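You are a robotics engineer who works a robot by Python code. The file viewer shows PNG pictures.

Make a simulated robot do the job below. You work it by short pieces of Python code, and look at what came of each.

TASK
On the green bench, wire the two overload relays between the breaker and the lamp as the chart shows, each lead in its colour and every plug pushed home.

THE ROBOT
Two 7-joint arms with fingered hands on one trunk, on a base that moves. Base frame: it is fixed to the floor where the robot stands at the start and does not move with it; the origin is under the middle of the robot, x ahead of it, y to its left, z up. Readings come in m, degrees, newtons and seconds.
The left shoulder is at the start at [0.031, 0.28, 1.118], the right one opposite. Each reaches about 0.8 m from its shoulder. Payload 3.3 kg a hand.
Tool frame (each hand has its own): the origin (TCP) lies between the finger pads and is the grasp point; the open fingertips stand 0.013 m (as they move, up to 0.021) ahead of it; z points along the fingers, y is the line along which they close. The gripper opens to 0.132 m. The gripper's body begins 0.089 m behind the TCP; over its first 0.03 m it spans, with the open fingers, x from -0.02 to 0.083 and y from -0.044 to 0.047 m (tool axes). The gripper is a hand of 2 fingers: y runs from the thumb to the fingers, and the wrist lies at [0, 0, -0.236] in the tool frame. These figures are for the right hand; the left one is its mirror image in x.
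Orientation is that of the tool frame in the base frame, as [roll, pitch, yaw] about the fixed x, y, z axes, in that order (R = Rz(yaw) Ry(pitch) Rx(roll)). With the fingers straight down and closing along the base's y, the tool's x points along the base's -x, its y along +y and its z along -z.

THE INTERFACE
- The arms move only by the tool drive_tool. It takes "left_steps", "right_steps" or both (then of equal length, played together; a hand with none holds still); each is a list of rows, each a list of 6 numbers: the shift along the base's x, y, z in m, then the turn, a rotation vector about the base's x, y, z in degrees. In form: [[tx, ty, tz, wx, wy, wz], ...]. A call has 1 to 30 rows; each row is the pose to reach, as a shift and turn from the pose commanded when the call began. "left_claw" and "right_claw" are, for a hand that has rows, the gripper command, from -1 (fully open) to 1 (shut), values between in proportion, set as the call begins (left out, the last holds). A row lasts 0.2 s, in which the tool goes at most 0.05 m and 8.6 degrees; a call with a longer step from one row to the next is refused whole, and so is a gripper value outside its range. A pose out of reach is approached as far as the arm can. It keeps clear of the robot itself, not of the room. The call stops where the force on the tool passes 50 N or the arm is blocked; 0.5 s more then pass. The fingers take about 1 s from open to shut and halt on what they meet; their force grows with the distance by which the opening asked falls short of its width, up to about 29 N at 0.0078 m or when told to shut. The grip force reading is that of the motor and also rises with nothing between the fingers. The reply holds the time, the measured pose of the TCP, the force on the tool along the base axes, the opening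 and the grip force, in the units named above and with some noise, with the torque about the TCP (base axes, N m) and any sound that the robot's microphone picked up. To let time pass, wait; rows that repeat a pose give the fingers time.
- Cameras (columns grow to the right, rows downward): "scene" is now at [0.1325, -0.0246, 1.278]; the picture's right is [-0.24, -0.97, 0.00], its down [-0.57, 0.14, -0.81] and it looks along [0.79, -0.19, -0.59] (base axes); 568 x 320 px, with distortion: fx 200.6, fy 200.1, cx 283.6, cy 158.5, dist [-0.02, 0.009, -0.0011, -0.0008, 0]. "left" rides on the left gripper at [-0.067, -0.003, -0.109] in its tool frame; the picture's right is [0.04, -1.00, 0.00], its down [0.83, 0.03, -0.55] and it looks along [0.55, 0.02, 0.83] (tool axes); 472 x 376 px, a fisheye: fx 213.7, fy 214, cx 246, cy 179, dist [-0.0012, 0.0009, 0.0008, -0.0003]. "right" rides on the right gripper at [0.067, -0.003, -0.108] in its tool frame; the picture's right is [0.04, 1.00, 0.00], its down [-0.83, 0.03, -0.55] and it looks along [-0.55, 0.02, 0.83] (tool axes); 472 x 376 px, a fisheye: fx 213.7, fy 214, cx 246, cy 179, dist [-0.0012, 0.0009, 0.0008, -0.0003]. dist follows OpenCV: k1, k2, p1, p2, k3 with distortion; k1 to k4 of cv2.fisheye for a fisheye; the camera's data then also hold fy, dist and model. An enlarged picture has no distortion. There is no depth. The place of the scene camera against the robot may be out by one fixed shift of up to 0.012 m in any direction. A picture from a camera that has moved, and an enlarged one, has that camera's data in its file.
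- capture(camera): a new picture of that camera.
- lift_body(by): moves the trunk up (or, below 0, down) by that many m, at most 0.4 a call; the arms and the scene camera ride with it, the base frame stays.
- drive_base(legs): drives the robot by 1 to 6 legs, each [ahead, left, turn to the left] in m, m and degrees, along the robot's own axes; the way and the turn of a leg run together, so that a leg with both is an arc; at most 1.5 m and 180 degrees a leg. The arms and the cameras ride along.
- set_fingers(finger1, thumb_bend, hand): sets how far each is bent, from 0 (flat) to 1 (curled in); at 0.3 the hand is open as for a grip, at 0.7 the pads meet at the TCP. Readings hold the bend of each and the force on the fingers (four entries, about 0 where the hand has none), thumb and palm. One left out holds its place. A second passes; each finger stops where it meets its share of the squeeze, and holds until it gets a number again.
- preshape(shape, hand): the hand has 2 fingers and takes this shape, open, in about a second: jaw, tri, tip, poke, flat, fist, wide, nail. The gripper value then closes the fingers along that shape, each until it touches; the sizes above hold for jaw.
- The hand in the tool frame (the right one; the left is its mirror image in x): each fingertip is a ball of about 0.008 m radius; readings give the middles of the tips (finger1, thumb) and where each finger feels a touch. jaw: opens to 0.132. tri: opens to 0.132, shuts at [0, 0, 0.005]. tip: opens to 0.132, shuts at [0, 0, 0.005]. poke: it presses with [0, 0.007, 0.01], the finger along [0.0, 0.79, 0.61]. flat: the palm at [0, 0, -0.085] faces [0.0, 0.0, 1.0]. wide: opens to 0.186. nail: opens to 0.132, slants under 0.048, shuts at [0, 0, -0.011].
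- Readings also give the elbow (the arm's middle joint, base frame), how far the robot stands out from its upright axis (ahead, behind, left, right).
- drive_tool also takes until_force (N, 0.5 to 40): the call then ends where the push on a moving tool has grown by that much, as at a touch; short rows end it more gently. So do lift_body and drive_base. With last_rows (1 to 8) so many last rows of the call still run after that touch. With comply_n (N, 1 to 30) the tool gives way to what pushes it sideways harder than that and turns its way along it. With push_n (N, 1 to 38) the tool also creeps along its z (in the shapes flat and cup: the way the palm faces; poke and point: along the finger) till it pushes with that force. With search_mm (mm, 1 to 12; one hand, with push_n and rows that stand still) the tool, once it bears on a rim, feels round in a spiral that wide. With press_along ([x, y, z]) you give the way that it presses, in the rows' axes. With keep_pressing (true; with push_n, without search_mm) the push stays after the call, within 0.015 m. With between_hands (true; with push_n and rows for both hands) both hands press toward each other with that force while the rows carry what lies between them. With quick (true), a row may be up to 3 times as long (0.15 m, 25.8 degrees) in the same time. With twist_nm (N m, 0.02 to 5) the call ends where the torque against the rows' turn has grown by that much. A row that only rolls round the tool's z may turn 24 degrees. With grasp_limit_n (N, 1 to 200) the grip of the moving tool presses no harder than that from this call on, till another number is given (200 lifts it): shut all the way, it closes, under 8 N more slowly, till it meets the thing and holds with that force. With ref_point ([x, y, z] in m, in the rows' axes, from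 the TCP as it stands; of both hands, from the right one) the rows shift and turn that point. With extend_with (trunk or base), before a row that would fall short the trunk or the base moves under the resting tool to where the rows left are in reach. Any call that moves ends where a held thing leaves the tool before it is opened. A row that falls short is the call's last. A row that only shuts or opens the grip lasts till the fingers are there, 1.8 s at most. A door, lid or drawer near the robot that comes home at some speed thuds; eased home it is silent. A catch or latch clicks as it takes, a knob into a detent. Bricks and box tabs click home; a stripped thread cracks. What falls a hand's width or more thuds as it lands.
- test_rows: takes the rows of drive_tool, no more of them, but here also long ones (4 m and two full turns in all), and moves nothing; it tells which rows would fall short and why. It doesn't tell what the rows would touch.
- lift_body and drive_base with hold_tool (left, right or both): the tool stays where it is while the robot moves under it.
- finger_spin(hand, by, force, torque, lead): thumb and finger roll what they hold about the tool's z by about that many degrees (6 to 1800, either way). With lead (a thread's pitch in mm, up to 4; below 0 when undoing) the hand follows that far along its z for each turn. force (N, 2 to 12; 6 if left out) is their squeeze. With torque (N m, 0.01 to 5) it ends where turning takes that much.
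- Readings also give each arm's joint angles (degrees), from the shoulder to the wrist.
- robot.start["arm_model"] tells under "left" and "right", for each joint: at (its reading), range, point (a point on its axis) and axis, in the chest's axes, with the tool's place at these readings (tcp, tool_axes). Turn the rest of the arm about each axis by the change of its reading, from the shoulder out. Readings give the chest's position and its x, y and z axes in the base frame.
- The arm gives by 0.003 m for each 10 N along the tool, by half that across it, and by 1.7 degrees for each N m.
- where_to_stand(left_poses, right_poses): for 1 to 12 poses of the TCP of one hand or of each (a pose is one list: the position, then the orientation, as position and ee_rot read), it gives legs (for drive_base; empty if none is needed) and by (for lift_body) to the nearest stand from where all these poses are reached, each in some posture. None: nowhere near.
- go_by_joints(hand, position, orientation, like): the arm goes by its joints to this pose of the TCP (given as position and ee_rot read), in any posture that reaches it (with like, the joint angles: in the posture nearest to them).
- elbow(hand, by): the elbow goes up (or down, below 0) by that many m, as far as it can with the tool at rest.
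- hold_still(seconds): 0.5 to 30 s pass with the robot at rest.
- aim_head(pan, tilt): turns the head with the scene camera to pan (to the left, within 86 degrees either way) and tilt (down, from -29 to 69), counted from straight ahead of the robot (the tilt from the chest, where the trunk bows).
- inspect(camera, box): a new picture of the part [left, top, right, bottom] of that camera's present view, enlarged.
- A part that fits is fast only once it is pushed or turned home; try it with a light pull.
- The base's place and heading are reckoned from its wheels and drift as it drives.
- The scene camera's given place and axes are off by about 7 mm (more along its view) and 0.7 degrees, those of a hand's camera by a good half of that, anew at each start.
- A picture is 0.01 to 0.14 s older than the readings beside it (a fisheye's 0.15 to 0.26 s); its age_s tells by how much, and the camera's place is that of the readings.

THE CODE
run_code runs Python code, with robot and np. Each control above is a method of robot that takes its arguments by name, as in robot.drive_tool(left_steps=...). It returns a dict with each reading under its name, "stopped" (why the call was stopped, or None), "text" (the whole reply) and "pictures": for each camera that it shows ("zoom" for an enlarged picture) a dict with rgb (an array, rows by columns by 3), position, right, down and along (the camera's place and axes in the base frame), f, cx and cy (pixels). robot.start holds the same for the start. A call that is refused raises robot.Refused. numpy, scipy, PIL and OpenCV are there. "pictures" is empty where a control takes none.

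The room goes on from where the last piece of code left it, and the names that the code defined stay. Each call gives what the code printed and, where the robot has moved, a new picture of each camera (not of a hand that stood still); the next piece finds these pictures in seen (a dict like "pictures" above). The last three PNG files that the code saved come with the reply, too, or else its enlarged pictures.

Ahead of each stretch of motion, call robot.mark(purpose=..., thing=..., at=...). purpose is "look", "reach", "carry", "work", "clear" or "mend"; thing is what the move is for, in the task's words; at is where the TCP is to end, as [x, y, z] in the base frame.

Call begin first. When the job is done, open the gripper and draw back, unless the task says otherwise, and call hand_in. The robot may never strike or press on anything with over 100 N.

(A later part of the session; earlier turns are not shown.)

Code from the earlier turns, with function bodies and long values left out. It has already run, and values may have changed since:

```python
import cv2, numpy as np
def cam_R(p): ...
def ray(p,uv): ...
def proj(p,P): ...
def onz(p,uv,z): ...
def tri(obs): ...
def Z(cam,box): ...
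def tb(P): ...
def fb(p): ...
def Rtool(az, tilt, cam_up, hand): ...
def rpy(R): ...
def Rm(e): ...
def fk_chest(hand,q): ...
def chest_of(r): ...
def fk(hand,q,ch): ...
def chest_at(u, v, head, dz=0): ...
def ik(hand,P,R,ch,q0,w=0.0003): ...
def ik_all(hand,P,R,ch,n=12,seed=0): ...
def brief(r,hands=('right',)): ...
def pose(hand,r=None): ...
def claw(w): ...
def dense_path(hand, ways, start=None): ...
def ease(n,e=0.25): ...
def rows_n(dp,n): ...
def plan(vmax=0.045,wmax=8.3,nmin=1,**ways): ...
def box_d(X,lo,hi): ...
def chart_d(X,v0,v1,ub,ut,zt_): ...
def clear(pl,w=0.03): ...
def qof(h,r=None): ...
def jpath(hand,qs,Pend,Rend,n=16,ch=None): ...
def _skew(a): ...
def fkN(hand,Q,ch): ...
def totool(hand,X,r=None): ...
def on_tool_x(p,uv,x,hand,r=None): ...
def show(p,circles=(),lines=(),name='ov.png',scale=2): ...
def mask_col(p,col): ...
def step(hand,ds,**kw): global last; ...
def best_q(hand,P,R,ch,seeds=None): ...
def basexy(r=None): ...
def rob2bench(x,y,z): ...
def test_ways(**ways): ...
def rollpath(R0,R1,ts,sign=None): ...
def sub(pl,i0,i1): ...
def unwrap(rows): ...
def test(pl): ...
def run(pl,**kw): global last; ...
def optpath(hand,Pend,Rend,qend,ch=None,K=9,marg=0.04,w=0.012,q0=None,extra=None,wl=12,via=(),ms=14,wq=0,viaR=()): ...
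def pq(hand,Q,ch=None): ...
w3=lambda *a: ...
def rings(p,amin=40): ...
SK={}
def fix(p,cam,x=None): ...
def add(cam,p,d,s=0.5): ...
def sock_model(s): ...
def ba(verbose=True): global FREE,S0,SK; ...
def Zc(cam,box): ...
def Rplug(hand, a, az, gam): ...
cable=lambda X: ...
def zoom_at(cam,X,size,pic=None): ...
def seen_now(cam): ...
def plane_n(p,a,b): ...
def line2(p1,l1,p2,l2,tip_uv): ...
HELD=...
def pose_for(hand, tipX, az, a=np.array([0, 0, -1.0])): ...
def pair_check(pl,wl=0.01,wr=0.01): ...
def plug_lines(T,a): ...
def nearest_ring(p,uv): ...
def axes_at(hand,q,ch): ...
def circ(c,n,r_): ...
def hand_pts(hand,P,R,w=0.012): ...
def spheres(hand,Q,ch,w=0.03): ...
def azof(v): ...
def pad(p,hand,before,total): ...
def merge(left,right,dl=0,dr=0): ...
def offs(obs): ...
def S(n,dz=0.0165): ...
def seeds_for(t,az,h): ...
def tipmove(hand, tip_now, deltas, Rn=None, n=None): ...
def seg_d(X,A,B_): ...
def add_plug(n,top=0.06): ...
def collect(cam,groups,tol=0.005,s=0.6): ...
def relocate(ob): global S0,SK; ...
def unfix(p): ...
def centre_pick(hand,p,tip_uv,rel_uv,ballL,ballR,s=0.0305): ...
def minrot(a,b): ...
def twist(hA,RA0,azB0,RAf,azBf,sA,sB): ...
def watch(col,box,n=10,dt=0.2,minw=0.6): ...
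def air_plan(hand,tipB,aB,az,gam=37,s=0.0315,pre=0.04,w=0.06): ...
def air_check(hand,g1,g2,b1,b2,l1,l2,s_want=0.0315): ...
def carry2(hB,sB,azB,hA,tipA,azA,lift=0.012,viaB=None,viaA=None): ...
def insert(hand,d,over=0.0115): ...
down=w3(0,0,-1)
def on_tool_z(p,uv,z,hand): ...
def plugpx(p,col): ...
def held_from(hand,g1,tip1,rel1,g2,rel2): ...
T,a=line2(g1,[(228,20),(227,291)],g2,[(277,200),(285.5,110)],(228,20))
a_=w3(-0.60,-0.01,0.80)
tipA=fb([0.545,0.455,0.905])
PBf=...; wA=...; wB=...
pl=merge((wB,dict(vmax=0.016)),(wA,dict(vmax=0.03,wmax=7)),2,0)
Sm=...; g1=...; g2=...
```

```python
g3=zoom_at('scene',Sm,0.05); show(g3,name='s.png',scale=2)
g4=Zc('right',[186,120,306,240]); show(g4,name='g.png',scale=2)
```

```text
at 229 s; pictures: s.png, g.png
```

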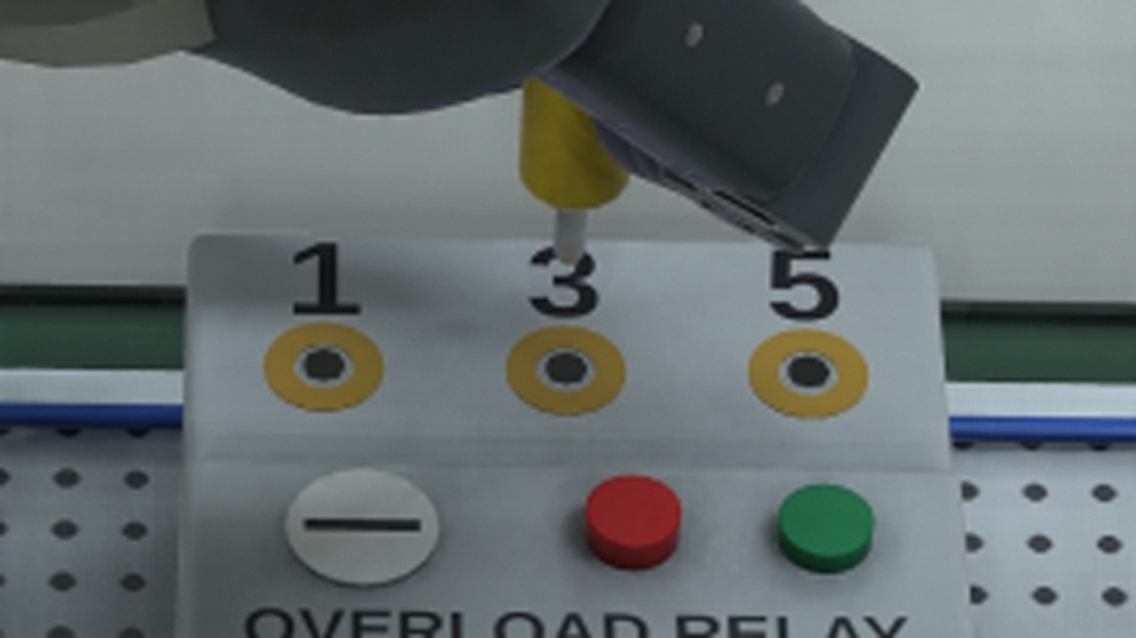

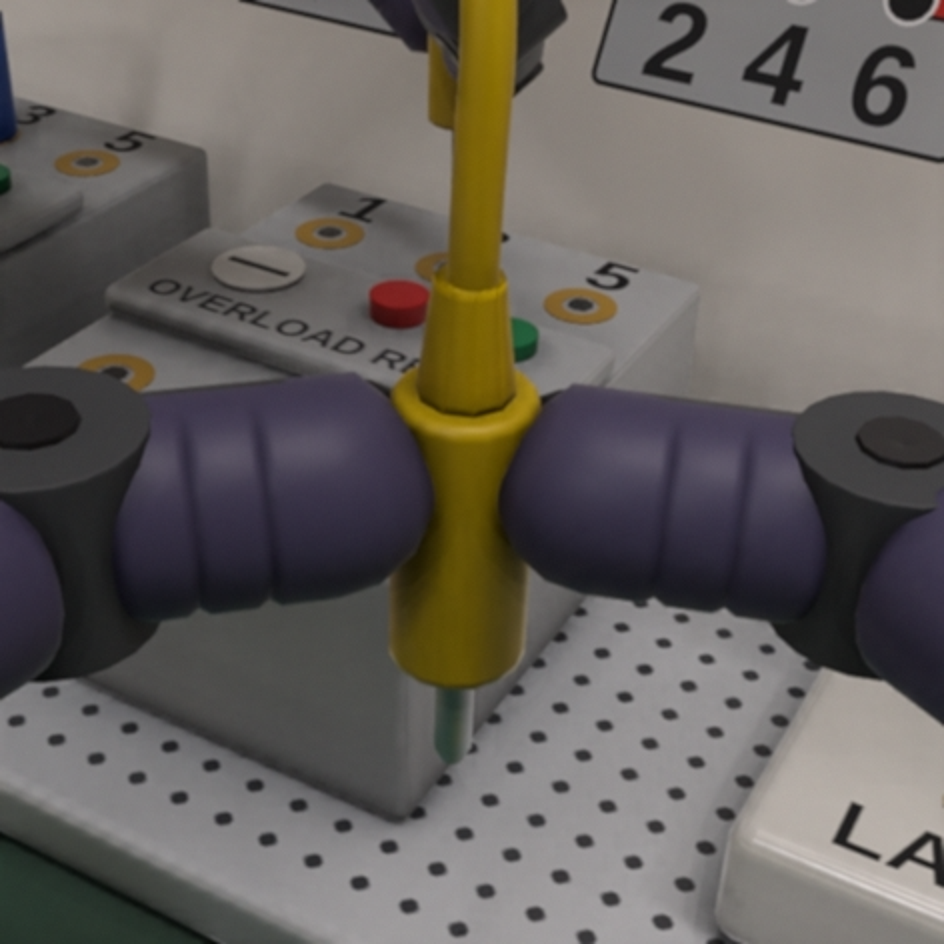

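```python
d,Sx,Tx=offs([(g1,(240,291),(220,180)),(g3,(284.5,130.5),(283,185))])
print('held tip',totool('left',Tx))
mv=w3(-d[0],-d[1],-(d[2]-0.0045))
r=step('left',[mv*w3(0.7,0.7,0.5),mv,mv])
g1=zoom_at('left',SK['R3']+[0,0,0.005],0.04); g3=zoom_at('scene',SK['R3']+[0,0,0.005],0.04); show(g1,name='g.png',scale=2); show(g3,name='s.png',scale=2)
```

```text
socket [0.6774 0.5354 0.8807] [0.0012 0.0012] tip [0.681  0.5354 0.8936] [0.0012 0.0012] tip-socket [0.0036 0.     0.0129]
held tip [-0.0188  0.0004  0.0287]
t=229.2 stopped=None base=[0.503, 0.2676, -48.9]
 left: uvz=[0.6744 0.5364 0.921 ] rpy=[179.4, -36.7, -86.0] F(uvz)=[-0.   0.3 -0.5] T=[ 0.    0.   -0.04] w=0.0084 gf=14.9 ff=[13.4, 0.0, 0.0, 0.0, 13.5, 0.1] tips=[[-0.0001, 0.0121, 0.0049], [-0.0009, -0.0096, 0.004]]
   q=[97.4, -4.5, -115.9, 63.6, -38.0, -4.2, 36.5] elbow=[0.4123 0.799  1.2316] 
  ["left joints allow a turn about the tool's z of: [230.0, -220.0]"]
   touch [[0.0007, 0.0065, 0.0049], [0.0, -0.0045, 0.0043]]
at 229 s; pictures: scene, right, left, g.png, s.png
```

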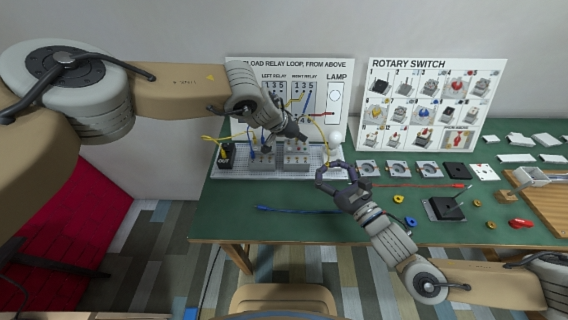

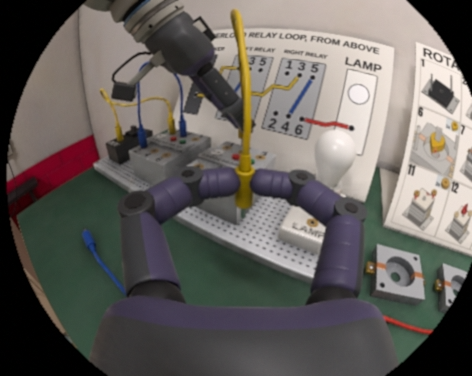

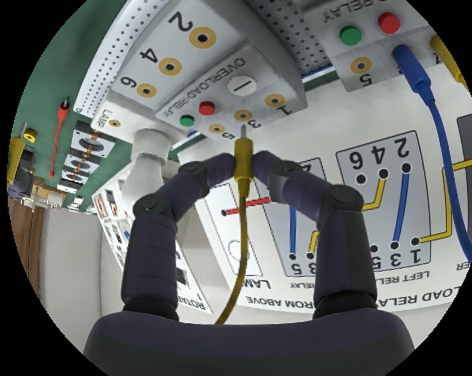

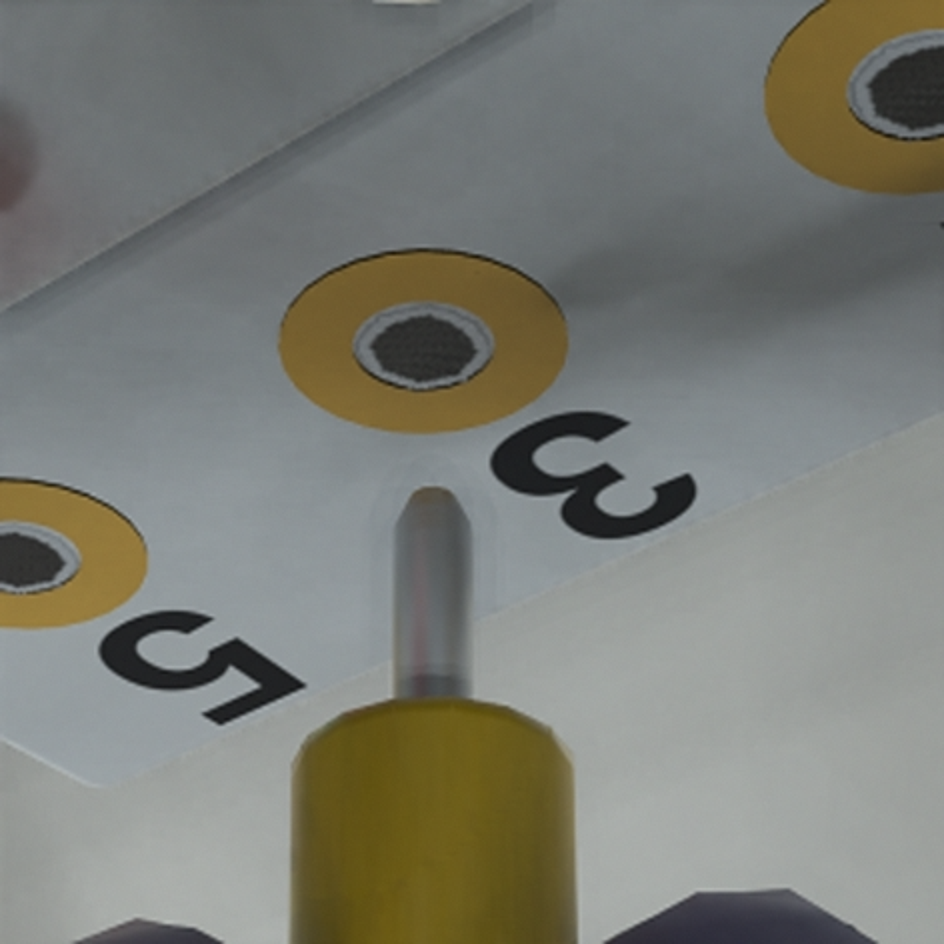

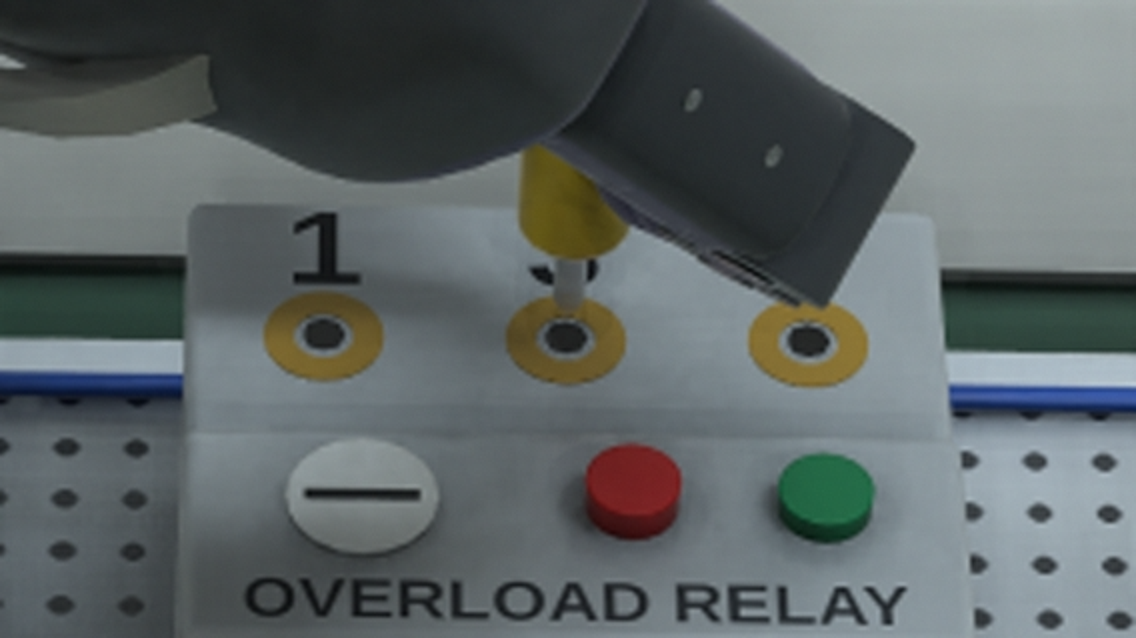

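```python
g1=zoom_at('left',SK['R3']+[0,0,0.005],0.04); show(g1,name='g.png',scale=1)
d,Sx,Tx=offs([(g1,(216,246),(211.5,172)),(g3,(284.5,155),(283,169.5))])
print(nearest_ring(g1,(211,172)))
print('held tip',totool('left',Tx))
P,R=pose('left'); Tt=P+R@w3(-0.0188,0.0004,0.0287)
print('by left cam + plane',tb(Tt-onz(g1,nearest_ring(g1,(211,172)),0.8805)))
```

```text
socket [0.6778 0.5351 0.8796] [0.0015 0.0015] tip [0.6774 0.535  0.8864] [0.0004 0.0004] tip-socket [-0.0004 -0.      0.0068]
[211.2629 170.3022]
held tip [-0.0181 -0.0008  0.0296]
by left cam + plane [ 0.0011 -0.0018  0.0063]
at 229 s; pictures: g.png
```

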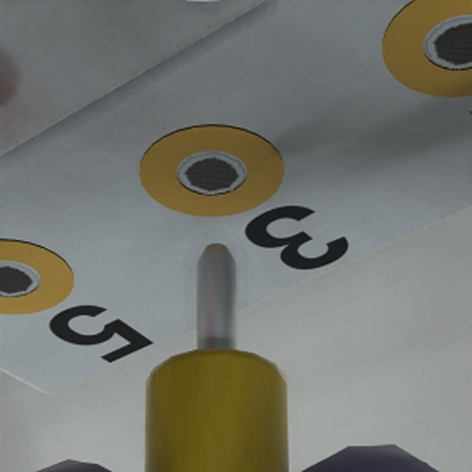

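```python
last=robot.hold_still(seconds=0.5); brief(last,('left',))
g1=zoom_at('left',SK['R3']+[0,0,0.005],0.04); g3=zoom_at('scene',SK['R3']+[0,0,0.005],0.04); show(g1,name='g.png',scale=2); show(g3,name='s.png',scale=2)
```

```text
t=229.7 stopped=None base=[0.503, 0.2676, -48.9]
 left: uvz=[0.6755 0.537  0.92  ] rpy=[179.4, -36.7, -86.0] F(uvz)=[-0.6  0.  -0.1] T=[ 0.   -0.03 -0.01] w=0.0084 gf=14.5 ff=[13.4, 0.1, 0.0, 0.0, 13.6, 0.0] tips=[[-0.0001, 0.0121, 0.0049], [-0.0009, -0.0096, 0.004]]
   q=[97.3, -4.4, -115.9, 63.6, -37.9, -4.2, 36.4] elbow=[0.4117 0.8006 1.2297] 
  []
at 230 s; pictures: scene, g.png, s.png
```

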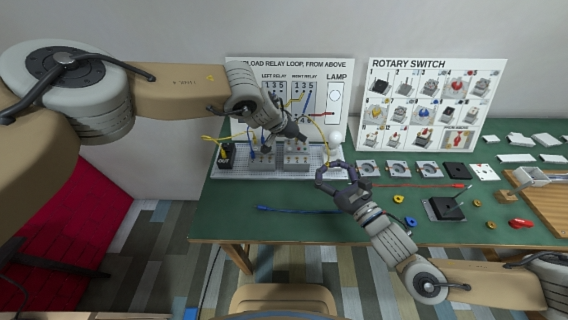

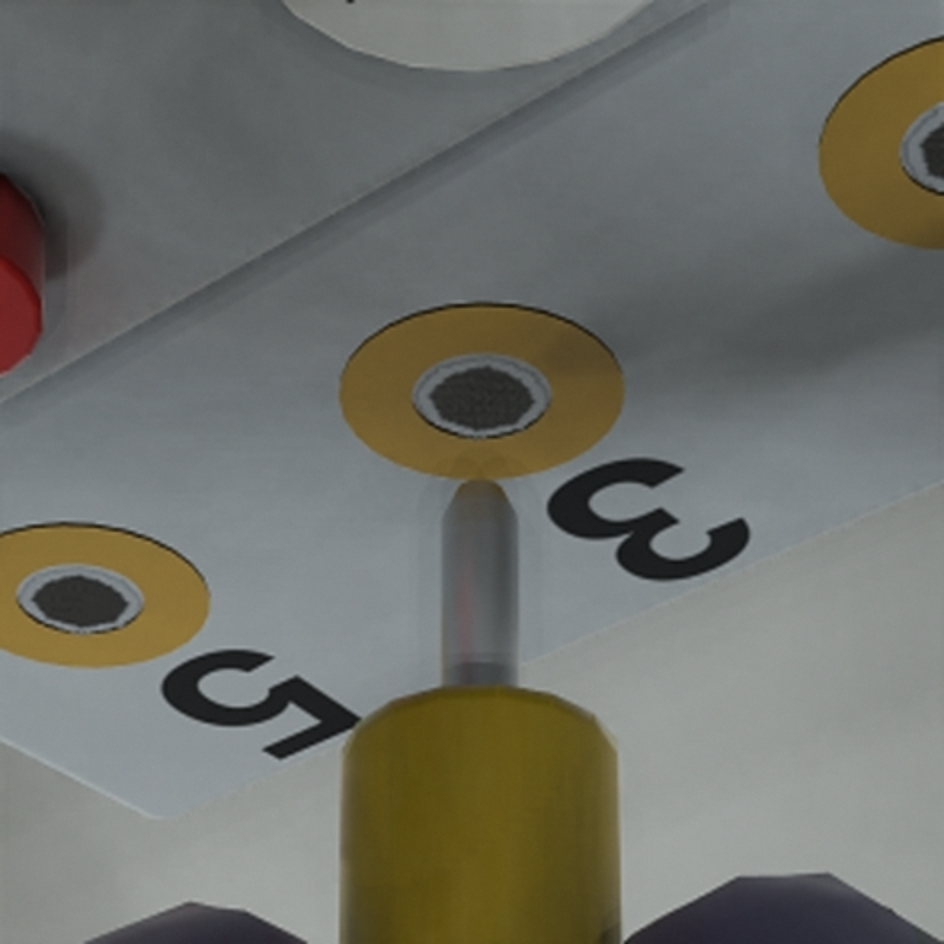

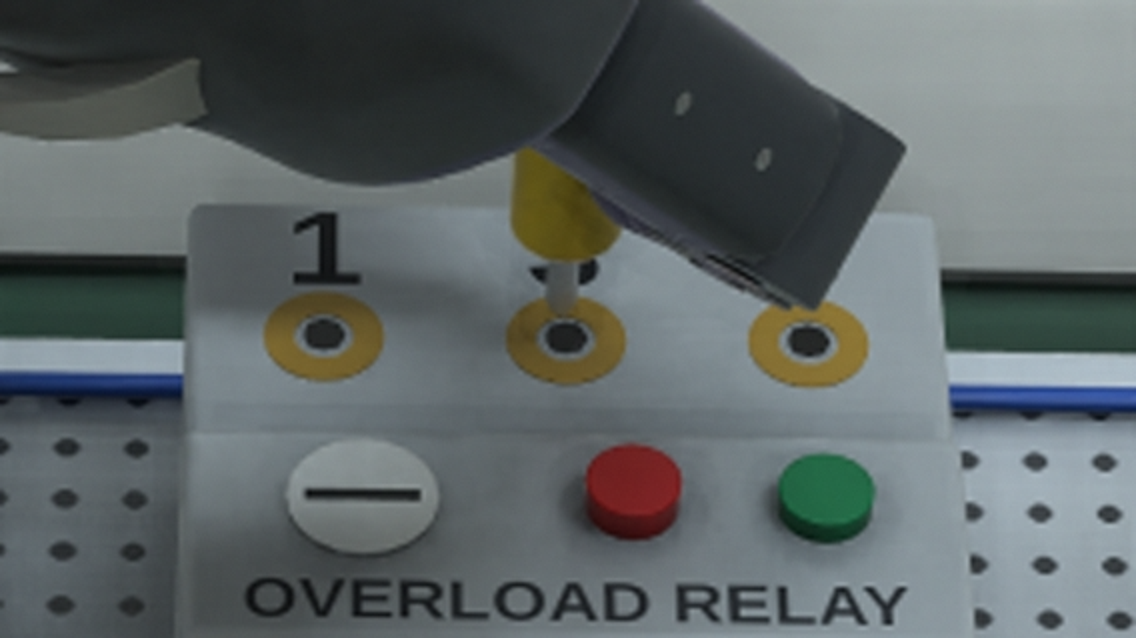

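```python
d,Sx,Tx=offs([(g1,(240,242.5),(241,197)),(g3,(281,156),(283,169.5))])
if np.abs(d[:2]).max()<0.0015:
    robot.mark(purpose='work',thing='yellow plug into socket 3 of the right relay',at=(pose('left')[0]-[0,0,0.018]).round(3).tolist())
    ok=insert('left',d); print(ok)
    g1=zoom_at('left',SK['R3']+[0,0,0.01],0.06); show(g1,name='g.png',scale=1)
```

```text
socket [0.6801 0.5352 0.8793] [0. 0.] tip [0.679  0.5359 0.885 ] [0.0001 0.0001] tip-socket [-0.0011  0.0007  0.0058]
t=231.4 stopped=None base=[0.503, 0.2676, -48.9]
 left: uvz=[0.6759 0.5364 0.9065] rpy=[179.3, -36.9, -86.1] F(uvz)=[-0.2  0.3  3.1] T=[-0.02 -0.01  0.01] w=0.0086 gf=23.7 ff=[22.6, 0.0, 0.0, 0.0, 22.5, 0.1] tips=[[0.0002, 0.0124, 0.0047], [-0.0009, -0.0096, 0.004]]
   q=[95.5, -5.0, -116.6, 61.8, -36.6, -4.4, 35.3] elbow=[0.4118 0.7972 1.2203] 
  ["left joints allow a turn about the tool's z of: [230.0, -230.0]"]
   touch [[-0.0004, 0.007, 0.0048], [-0.0002, -0.0051, 0.0039]]
depth 0.007739571637250475
t=232.7 stopped=None base=[0.5031, 0.2676, -48.9]
 left: uvz=[0.6775 0.5353 0.8979] rpy=[179.2, -37.0, -85.9] F(uvz)=[ 0.1  1.3 10.7] T=[-0.02  0.   -0.01] w=0.0088 gf=23.8 ff=[24.3, 0.0, 0.0, 0.0, 25.6, 0.0] tips=[[0.0002, 0.0124, 0.0047], [-0.0009, -0.0096, 0.004]]
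   q=[94.2, -5.3, -117.0, 60.7, -35.7, -5.0, 34.7] elbow=[0.4116 0.7968 1.2115] 
  ["left joints allow a turn about the tool's z of: [230.0, -230.0]", 'heard: snap']
   touch [[0.0008, 0.0067, 0.004], [0.0003, -0.005, 0.0042]]
depth 0.016339571637250416
True
at 233 s; pictures: scene, left, g.png
```

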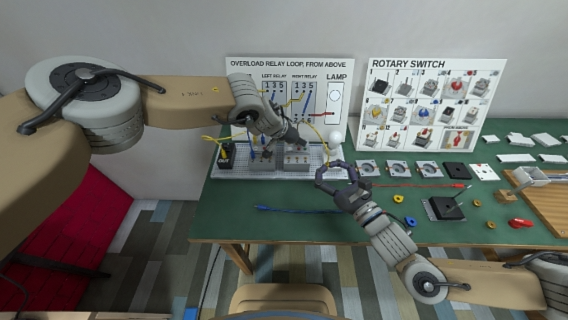

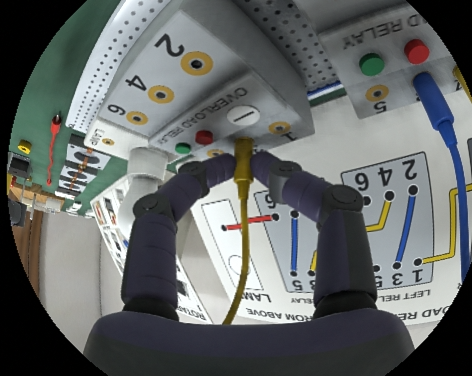

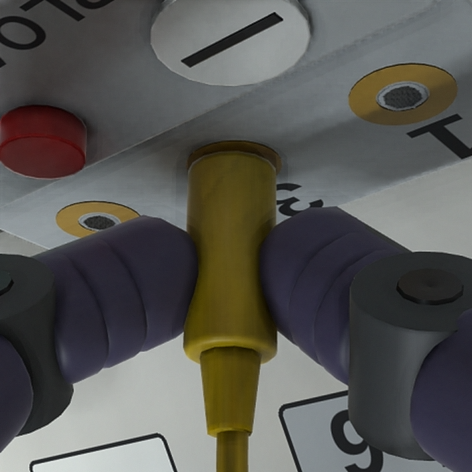

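```python
def pull(hand,first=0.0055):
    r=step(hand,[[0,0,first*0.5],[0,0,first],[0,0,first],[0,0,first]]); tot=first
    for i in range(3):
        Fz=tb(r[hand+'_ft_force'])[2]
        if Fz<-2.3: break
        dz=float(np.clip((Fz+3.2)*0.0005,0.001,0.003)); tot+=dz
        r=step(hand,[[0,0,dz],[0,0,dz],[0,0,dz]])
    print('raised',tot); return r
r=pull('left',0.007)
g1=zoom_at('left',SK['R3']+[0,0,0.01],0.06); show(g1,name='g.png',scale=1)
```

```text
t=233.6 stopped=None base=[0.5031, 0.2676, -48.9]
 left: uvz=[0.6762 0.5355 0.9003] rpy=[179.3, -36.6, -86.0] F(uvz)=[ 2.2  1.7 -1.2] T=[-0.01  0.03  0.02] w=0.0087 gf=24.5 ff=[22.8, 0.0, 0.0, 0.0, 24.0, 0.0] tips=[[0.0002, 0.0124, 0.0047], [-0.0009, -0.0096, 0.004]]
   q=[94.5, -5.3, -116.7, 61.2, -36.4, -4.8, 34.9] elbow=[0.4148 0.7963 1.216 ] 
  ["left joints allow a turn about the tool's z of: [230.0, -230.0]"]
   touch [[0.0003, 0.0061, 0.0035], [-0.0002, -0.0052, 0.0039]]
t=234.3 stopped=None base=[0.5031, 0.2676, -48.9]
 left: uvz=[0.6761 0.5355 0.9005] rpy=[179.4, -36.6, -86.1] F(uvz)=[ 2.   1.  -3.9] T=[-0.01 -0.03 -0.03] w=0.0087 gf=24.4 ff=[22.2, 0.1, 0.0, 0.1, 23.7, 0.1] tips=[[0.0002, 0.0124, 0.0047], [-0.0009, -0.0096, 0.004]]
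   q=[94.6, -5.2, -116.6, 61.3, -36.4, -4.9, 34.9] elbow=[0.4148 0.7963 1.216 ] 
  ["left joints allow a turn about the tool's z of: [230.0, -230.0]"]
   touch [[0.0005, 0.0073, 0.0047], [-0.0006, -0.0051, 0.0039]]
raised 0.008
at 234 s; pictures: scene, right, g.png
```

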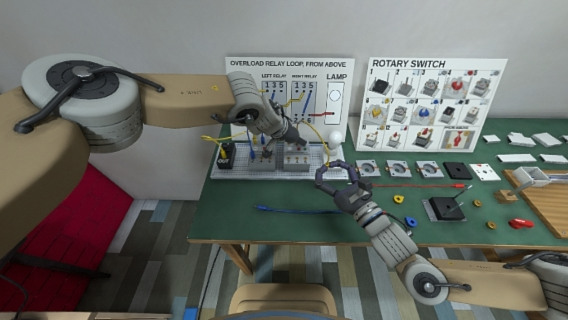

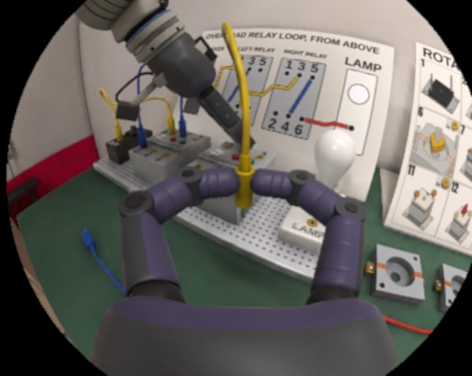

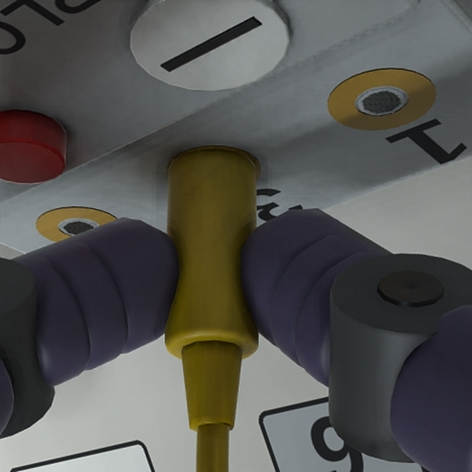

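```python
add_plug('R3'); ch=chest_of(last)
tt=on_tool_z(g4,[(226,381)],-0.0070,'right'); print(tt)
a_=w3(-1,0.004,0.026); HELD['right']=dict(tip=tt[0],a=a_/np.linalg.norm(a_))
P,R=pose('left')
Pw=fb([0.55,0.745,0.975]); Rw=Rplug('left',down,-55,37)
print(best_q('left',Pw,Rw,ch,seeds=[qof('left')]))
wL=[(P-R[:,2]*0.035,R),(fb([0.61,0.575,0.975]),R),(fb([0.56,0.64,0.995]),Rplug('left',down,-44,37)),(Pw,Rw)]
azA=33
PAf,RAf=pose_for('right',SK['L4']+[0,0,0.012],azA); Pr,Rr=pose('right')
hA=fb([np.cos(np.radians(azA)),np.sin(np.radians(azA)),0])
wR=[(fb([0.555,0.54,0.942]),RAf),(PAf-hA*0.04+[0,0,0.008],RAf),(PAf,RAf)]
for dr in (6,8,10):
    pl=merge((wL,dict(vmax=0.035)),(wR,dict(vmax=0.03)),3,dr); print(dr,len(pl['left']['P'])); pair_check(pl,0.022,0.007)
clear(pl,0.018); test(pl)
```

```text
[[-0.0341 -0.0017 -0.007 ]]
(array([ 93.943 ,  51.3149, -91.8006, 112.8983, -52.7175,  -1.4702,   4.7941]), np.float64(3.955363482748234e-06), np.float64(31.10170559223924))
6 15
hand gap, relief distance, cord needed: [(0.063, 0.156, 0.208), (0.063, 0.156, 0.208), (0.062, 0.142, 0.193), (0.068, 0.126, 0.177), (0.066, 0.111, 0.162), (0.064, 0.11, 0.161), (0.068, 0.119, 0.17), (0.071, 0.128, 0.179)]
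8 17
hand gap, relief distance, cord needed: [(0.063, 0.156, 0.208), (0.063, 0.156, 0.208), (0.062, 0.142, 0.193), (0.082, 0.139, 0.19), (0.112, 0.162, 0.213), (0.11, 0.158, 0.209), (0.107, 0.154, 0.205), (0.077, 0.127, 0.178), (0.071, 0.128, 0.179)]
10 19
hand gap, relief distance, cord needed: [(0.063, 0.156, 0.208), (0.063, 0.156, 0.208), (0.062, 0.142, 0.193), (0.082, 0.139, 0.19), (0.127, 0.178, 0.229), (0.163, 0.212, 0.263), (0.158, 0.206, 0.257), (0.117, 0.165, 0.216), (0.077, 0.127, 0.178), (0.071, 0.128, 0.179)]
left clear {'Lrelay': (0.037, 2, 3), 'Rrelay': (0.009, 2, 1), 'Lmid': (0.039, 0, 3), 'Rmid': (0.001, 2, 0), 'board': (0.058, 0, 1), 'plugL1': (0.057, 4, 5), 'plugOUT': (0.057, 18, 1), 'loop1': (0.03, 18, 3), 'plugL3': (0.032, 3, 5), 'plugL2': (0.049, 2, 8), 'arch2': (-0.002, 4, 5), 'plugR3': (-0.002, 0, 1)}
right clear {'Lrelay': (0.034, 18, 2), 'Rrelay': (0.034, 18, 4), 'Lmid': (0.026, 18, 2), 'Rmid': (0.031, 18, 4), 'plugL1': (0.042, 18, 0), 'loop1': (0.038, 18, 1), 'plugL3': (0.03, 18, 0), 'plugL2': (-0.008, 18, 1), 'arch2': (-0.011, 18, 1)}
19 rows: ['every row is in reach', 'left fingertips at the last pose, as now bent (base frame): [[0.913, 0.041, 0.973], [0.934, 0.035, 0.973]]']
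at 234 s; pictures: scene
```

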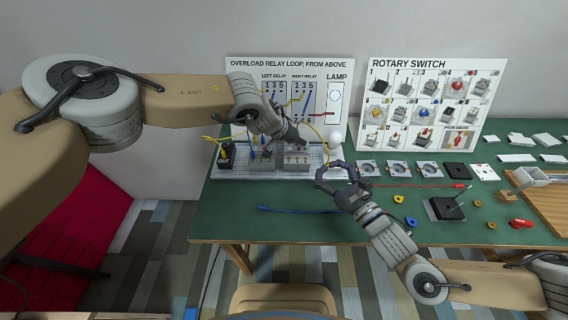

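```python
robot.mark(purpose='clear',thing='yellow plug in socket 3 of the right relay',at=Pw.round(3).tolist())
r=step('left',[[0,0,-0.0015],[0,0,-0.0015]],left_claw=claw(0.022))
P,R=pose('left')
wL=[(P-R[:,2]*0.033+fb([-0.003,-0.002,0]),R),(fb([0.605,0.57,0.975]),R),(fb([0.555,0.64,0.995]),Rplug('left',down,-44,37)),(Pw,Rw)]
pl=merge((wL,dict(vmax=0.035)),(wR,dict(vmax=0.025)),0,5)
n=len(pl['left']['P']); pl={h:pad(pl[h],h,0,n+2) for h in pl}
pair_check(pl,0.022,0.007)
robot.mark(purpose='carry',thing='yellow lead to socket 4 of the left relay',at=PAf.round(3).tolist())
if test(pl):
    run(pl)
    Sm=SK['L4']+[0,0,0.008]
    g1=zoom_at('right',Sm,0.05); g2=zoom_at('left',Sm,0.06); show(g1,name='g.png',scale=2); show(g2,name='s.png',scale=2)
```

```text
t=235.3 stopped=None base=[0.503, 0.2676, -48.9]
 left: uvz=[0.6755 0.5353 0.8999] rpy=[179.3, -36.7, -86.1] F(uvz)=[-0.1  0.1 -0.1] T=[ 0.02 -0.04 -0.02] w=0.0238 gf=0.0 ff=[0.0, 0.0, 0.0, 0.0, 0.1, 0.1] tips=[[-0.0002, 0.0188, 0.0047], [0.0003, -0.0197, 0.0042]]
   q=[94.5, -5.4, -116.6, 61.1, -36.4, -4.8, 34.9] elbow=[0.41   0.7973 1.2155] 
  ["left joints allow a turn about the tool's z of: [230.0, -230.0]"]
   touch None
hand gap, relief distance, cord needed: [(0.058, 0.148, 0.2), (0.067, 0.129, 0.181), (0.098, 0.15, 0.201), (0.118, 0.166, 0.217), (0.131, 0.179, 0.23), (0.12, 0.167, 0.218), (0.084, 0.132, 0.183), (0.071, 0.126, 0.177), (0.071, 0.128, 0.179)]
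18 rows: ['every row is in reach', 'left fingertips at the last pose, as now bent (base frame): [[0.906, 0.042, 0.971], [0.944, 0.032, 0.972]]']
t=239.8 stopped=None base=[0.5031, 0.2676, -48.9]
 left: uvz=[0.5492 0.7459 0.9745] rpy=[179.9, -37.3, -105.7] F(uvz)=[-0.7 -0.4 -0.4] T=[-0.03 -0.    0.01] w=0.0222 gf=0.2 ff=[0.0, 0.0, 0.1, 0.0, 0.0, 0.0] tips=[[-0.0002, 0.0188, 0.0047], [-0.0001, -0.0205, 0.0057]]
   q=[111.4, 49.0, -116.9, 115.6, -37.2, 0.6, 10.5] elbow=[0.3177 1.0482 1.2702]
 right: uvz=[0.6214 0.6471 0.9259] rpy=[-170.1, -88.3, -28.2] F(uvz)=[ 0.8 -0.8 -0.4] T=[ 0.04 -0.    0.  ] w=0.0066 gf=18.7 ff=[15.5, 0.0, 0.0, 0.0, 14.6, 0.0] tips=[[0.0002, 0.0104, -0.0126], [-0.0003, -0.0114, -0.0117]]
   q=[39.1, 5.3, -88.3, 78.3, 43.7, -21.7, 126.6] elbow=[0.3226 0.2862 0.9794] 
  ["left joints allow a turn about the tool's z of: [190.0, -160.0]", "right joints allow a turn about the tool's z of: [80.0, -340.0]"]
   touch left None
   touch right [[0.0002, 0.0051, -0.0082], [-0.0002, -0.0059, -0.0098]]
at 240 s; pictures: scene, right, left, g.png, s.png
```

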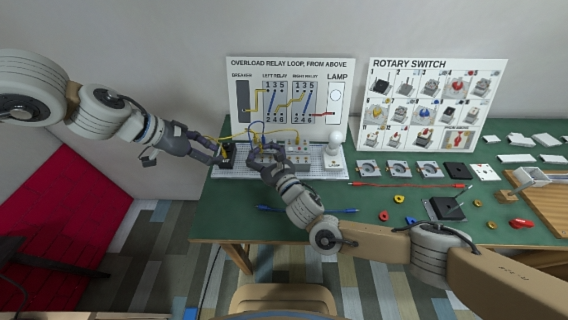

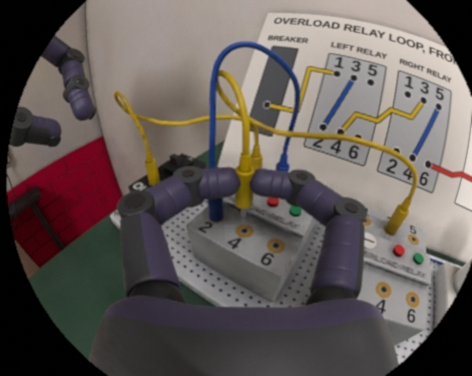

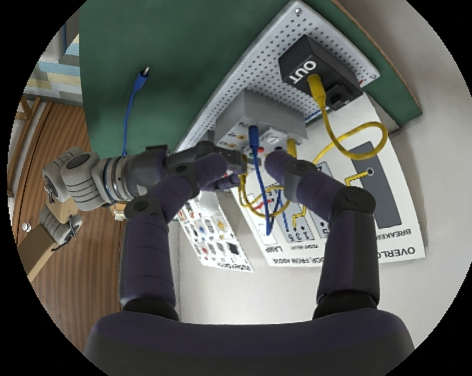

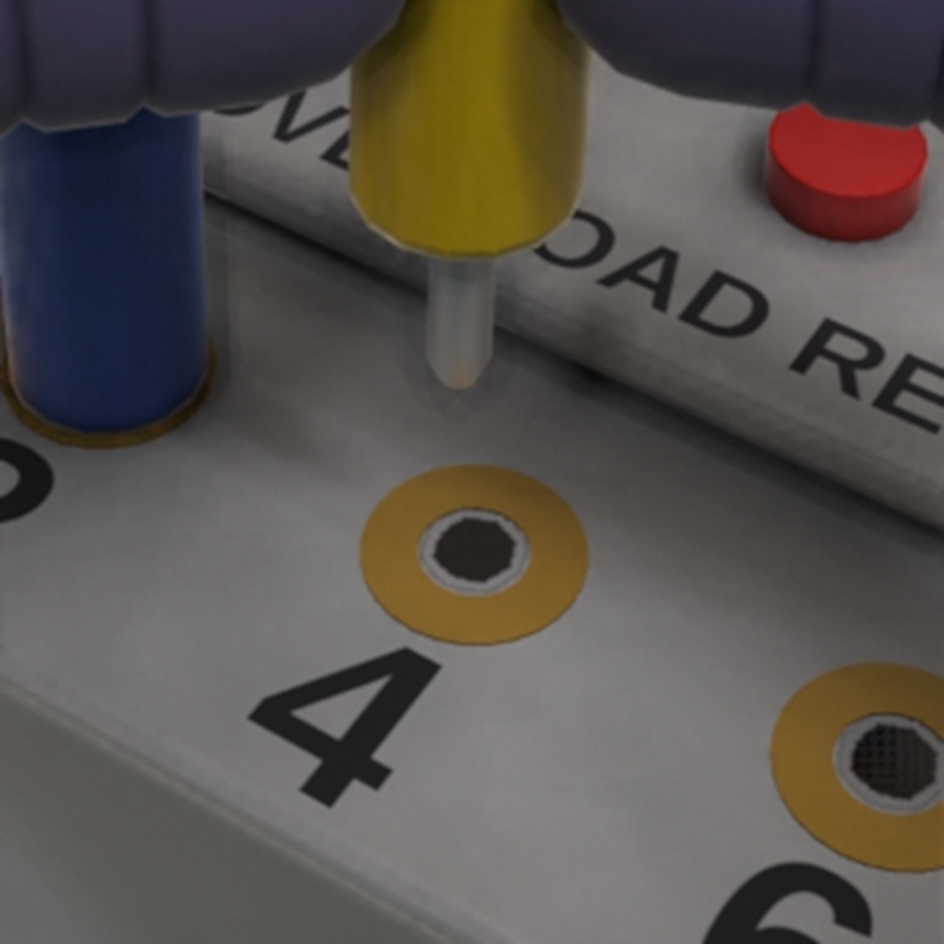

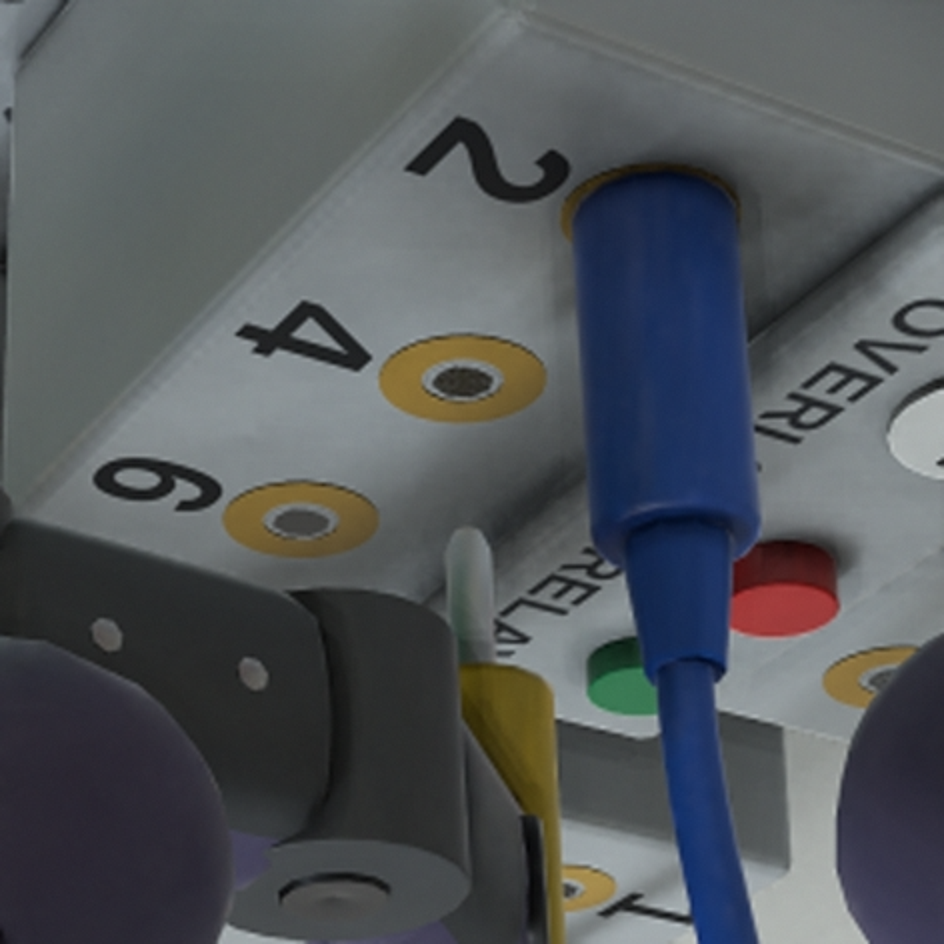

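```python
d,Sx,Tx=offs([(g1,(229,191),(237,276)),(g2,(234,265),(231,190))])
T,a=line2(g1,[(229,191),(235,30)],g2,[(234,265),(238,332)],(229,191)); print('axis',tb(a),'held',totool('right',Tx),a@pose('right')[1])
mv=w3(-d[0],-d[1],-(d[2]-0.0045))
r=step('right',[mv*w3(0.7,0.7,0.5),mv,mv,mv,mv])
Sm=SK['L4']+[0,0,0.005]
g1=zoom_at('right',Sm,0.04); g2=zoom_at('left',Sm,0.05); show(g1,name='g.png',scale=2); show(g2,name='s.png',scale=2)
```

```text
socket [0.6147 0.6437 0.8797] [0.0006 0.0006] tip [0.6142 0.6448 0.8934] [0.0005 0.0005] tip-socket [-0.0005  0.001   0.0137]
axis [-0.0317 -0.0167 -0.9994] held [-0.0327 -0.0018 -0.0063] [-1.      0.0019 -0.0065]
t=241.0 stopped=None base=[0.503, 0.2676, -48.9]
 right: uvz=[0.6223 0.6457 0.9178] rpy=[-170.1, -88.1, -28.0] F(uvz)=[-0.9  0.1  0.4] T=[0.   0.   0.01] w=0.0066 gf=18.0 ff=[15.5, 0.0, 0.0, 0.0, 14.6, 0.1] tips=[[0.0002, 0.0104, -0.0126], [-0.0003, -0.0114, -0.0117]]
   q=[38.4, 4.9, -88.2, 76.2, 43.5, -20.0, 127.4] elbow=[0.3184 0.2883 0.9792] 
  ["right joints allow a turn about the tool's z of: [70.0, -340.0]"]
   touch [[0.0006, 0.0058, -0.0072], [-0.0006, -0.0051, -0.0099]]
at 241 s; pictures: scene, right, g.png, s.png
```

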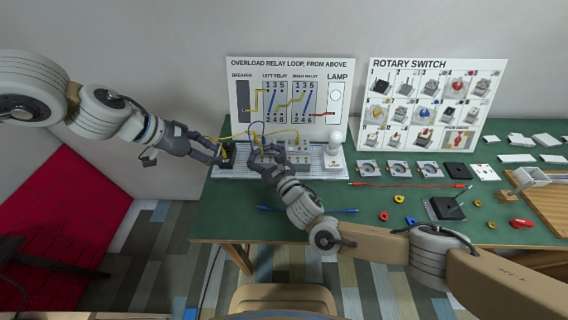

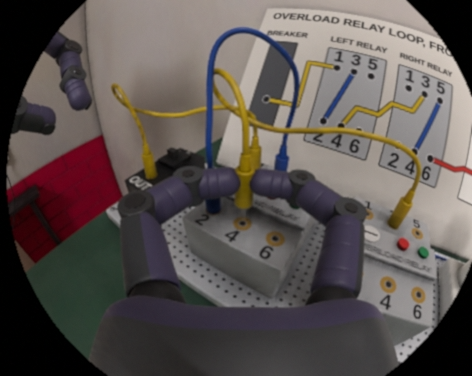

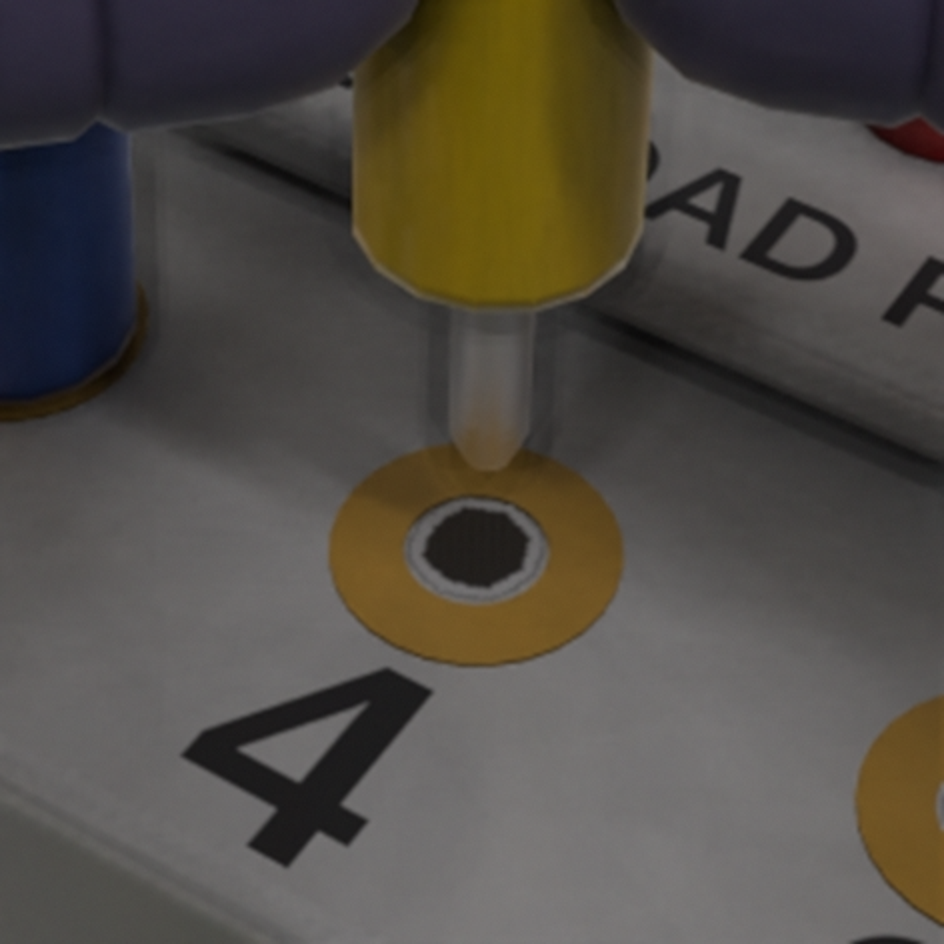

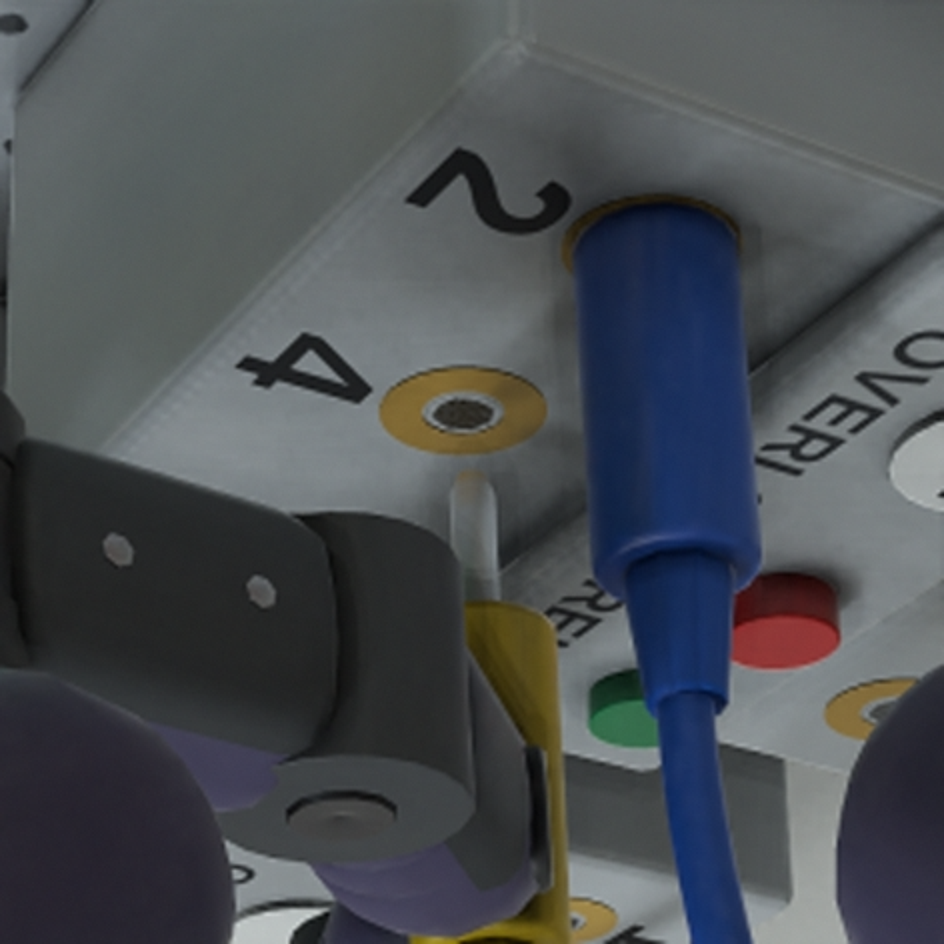

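```python
def insert2(hand,d,over=0.0115,lim=22):
    z0=tb(pose(hand)[0])[2]; cx,cy=-d[0],-d[1]; gap=d[2]
    zs=[-gap*0.35,-gap*0.75]+list(-gap*0.75-np.linspace(0,gap*0.25+0.009,5)[1:])
    step(hand,[[cx,cy,z] for z in zs],until_force=6)
    depth=z0-tb(pose(hand)[0])[2]-gap; print('depth',depth)
    if depth<0.0045: print('NOT IN'); return False
    r=step(hand,[[0,0,-over*i/6] for i in range(1,7)],until_force=20,grasp_limit_n=lim,**{hand+'_claw':1.0})
    print('depth',z0-tb(pose(hand)[0])[2]-gap); return 'snap' in r['text']
d,Sx,Tx=offs([(g1,(244,231),(238,275)),(g2,(236,237),(231.5,206))])
if np.abs(d[:2]).max()<0.0015:
    robot.mark(purpose='work',thing='yellow plug into socket 4 of the left relay',at=(pose('right')[0]-[0,0,0.019]).round(3).tolist())
    ok=insert2('right',d,over=0.0105); print(ok)
    g1=zoom_at('right',SK['L4']+[0,0,0.01],0.07); g2=zoom_at('left',SK['L4']+[0,0,0.01],0.06); show(g1,name='g.png',scale=1); show(g2,name='s.png',scale=1)
```

```text
socket [0.6145 0.6437 0.8792] [0.0006 0.0006] tip [0.6152 0.6436 0.8844] [0.0005 0.0005] tip-socket [ 0.0007 -0.0001  0.0052]
t=242.6 stopped=None base=[0.503, 0.2676, -48.9]
 right: uvz=[0.621  0.6454 0.9049] rpy=[-166.8, -88.3, -31.4] F(uvz)=[ 1.2 -0.7  4.6] T=[-0.02 -0.04  0.03] w=0.0066 gf=18.0 ff=[15.2, 0.0, 0.0, 0.0, 14.0, 0.1] tips=[[0.0002, 0.0104, -0.0126], [-0.0003, -0.0114, -0.0117]]
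   q=[37.1, 4.0, -88.1, 72.9, 43.8, -17.1, 128.2] elbow=[0.312  0.2923 0.9722] 
  ["right joints allow a turn about the tool's z of: [70.0, -340.0]"]
   touch [[-0.0016, 0.0047, -0.0074], [0.0008, -0.0058, -0.008]]
depth 0.007692024404935105
t=244.0 stopped=None base=[0.503, 0.2676, -48.9]
 right: uvz=[0.62   0.6468 0.8971] rpy=[-153.8, -88.7, -44.4] F(uvz)=[ 1.8 -1.7 12.8] T=[-0.06  0.07  0.01] w=0.0066 gf=21.4 ff=[19.6, 0.0, 0.0, 0.0, 17.4, 0.1] tips=[[0.0002, 0.0104, -0.0126], [-0.0003, -0.0114, -0.0117]]
   q=[37.2, 3.0, -89.7, 69.5, 44.9, -15.4, 130.5] elbow=[0.3109 0.2998 0.9764] 
  ["right joints allow a turn about the tool's z of: [70.0, -340.0]", 'heard: snap']
   touch [[-0.001, 0.0053, -0.0079], [0.0016, -0.0051, -0.0087]]
depth 0.015492024404935134
True
at 244 s; pictures: scene, right, g.png, s.png
```

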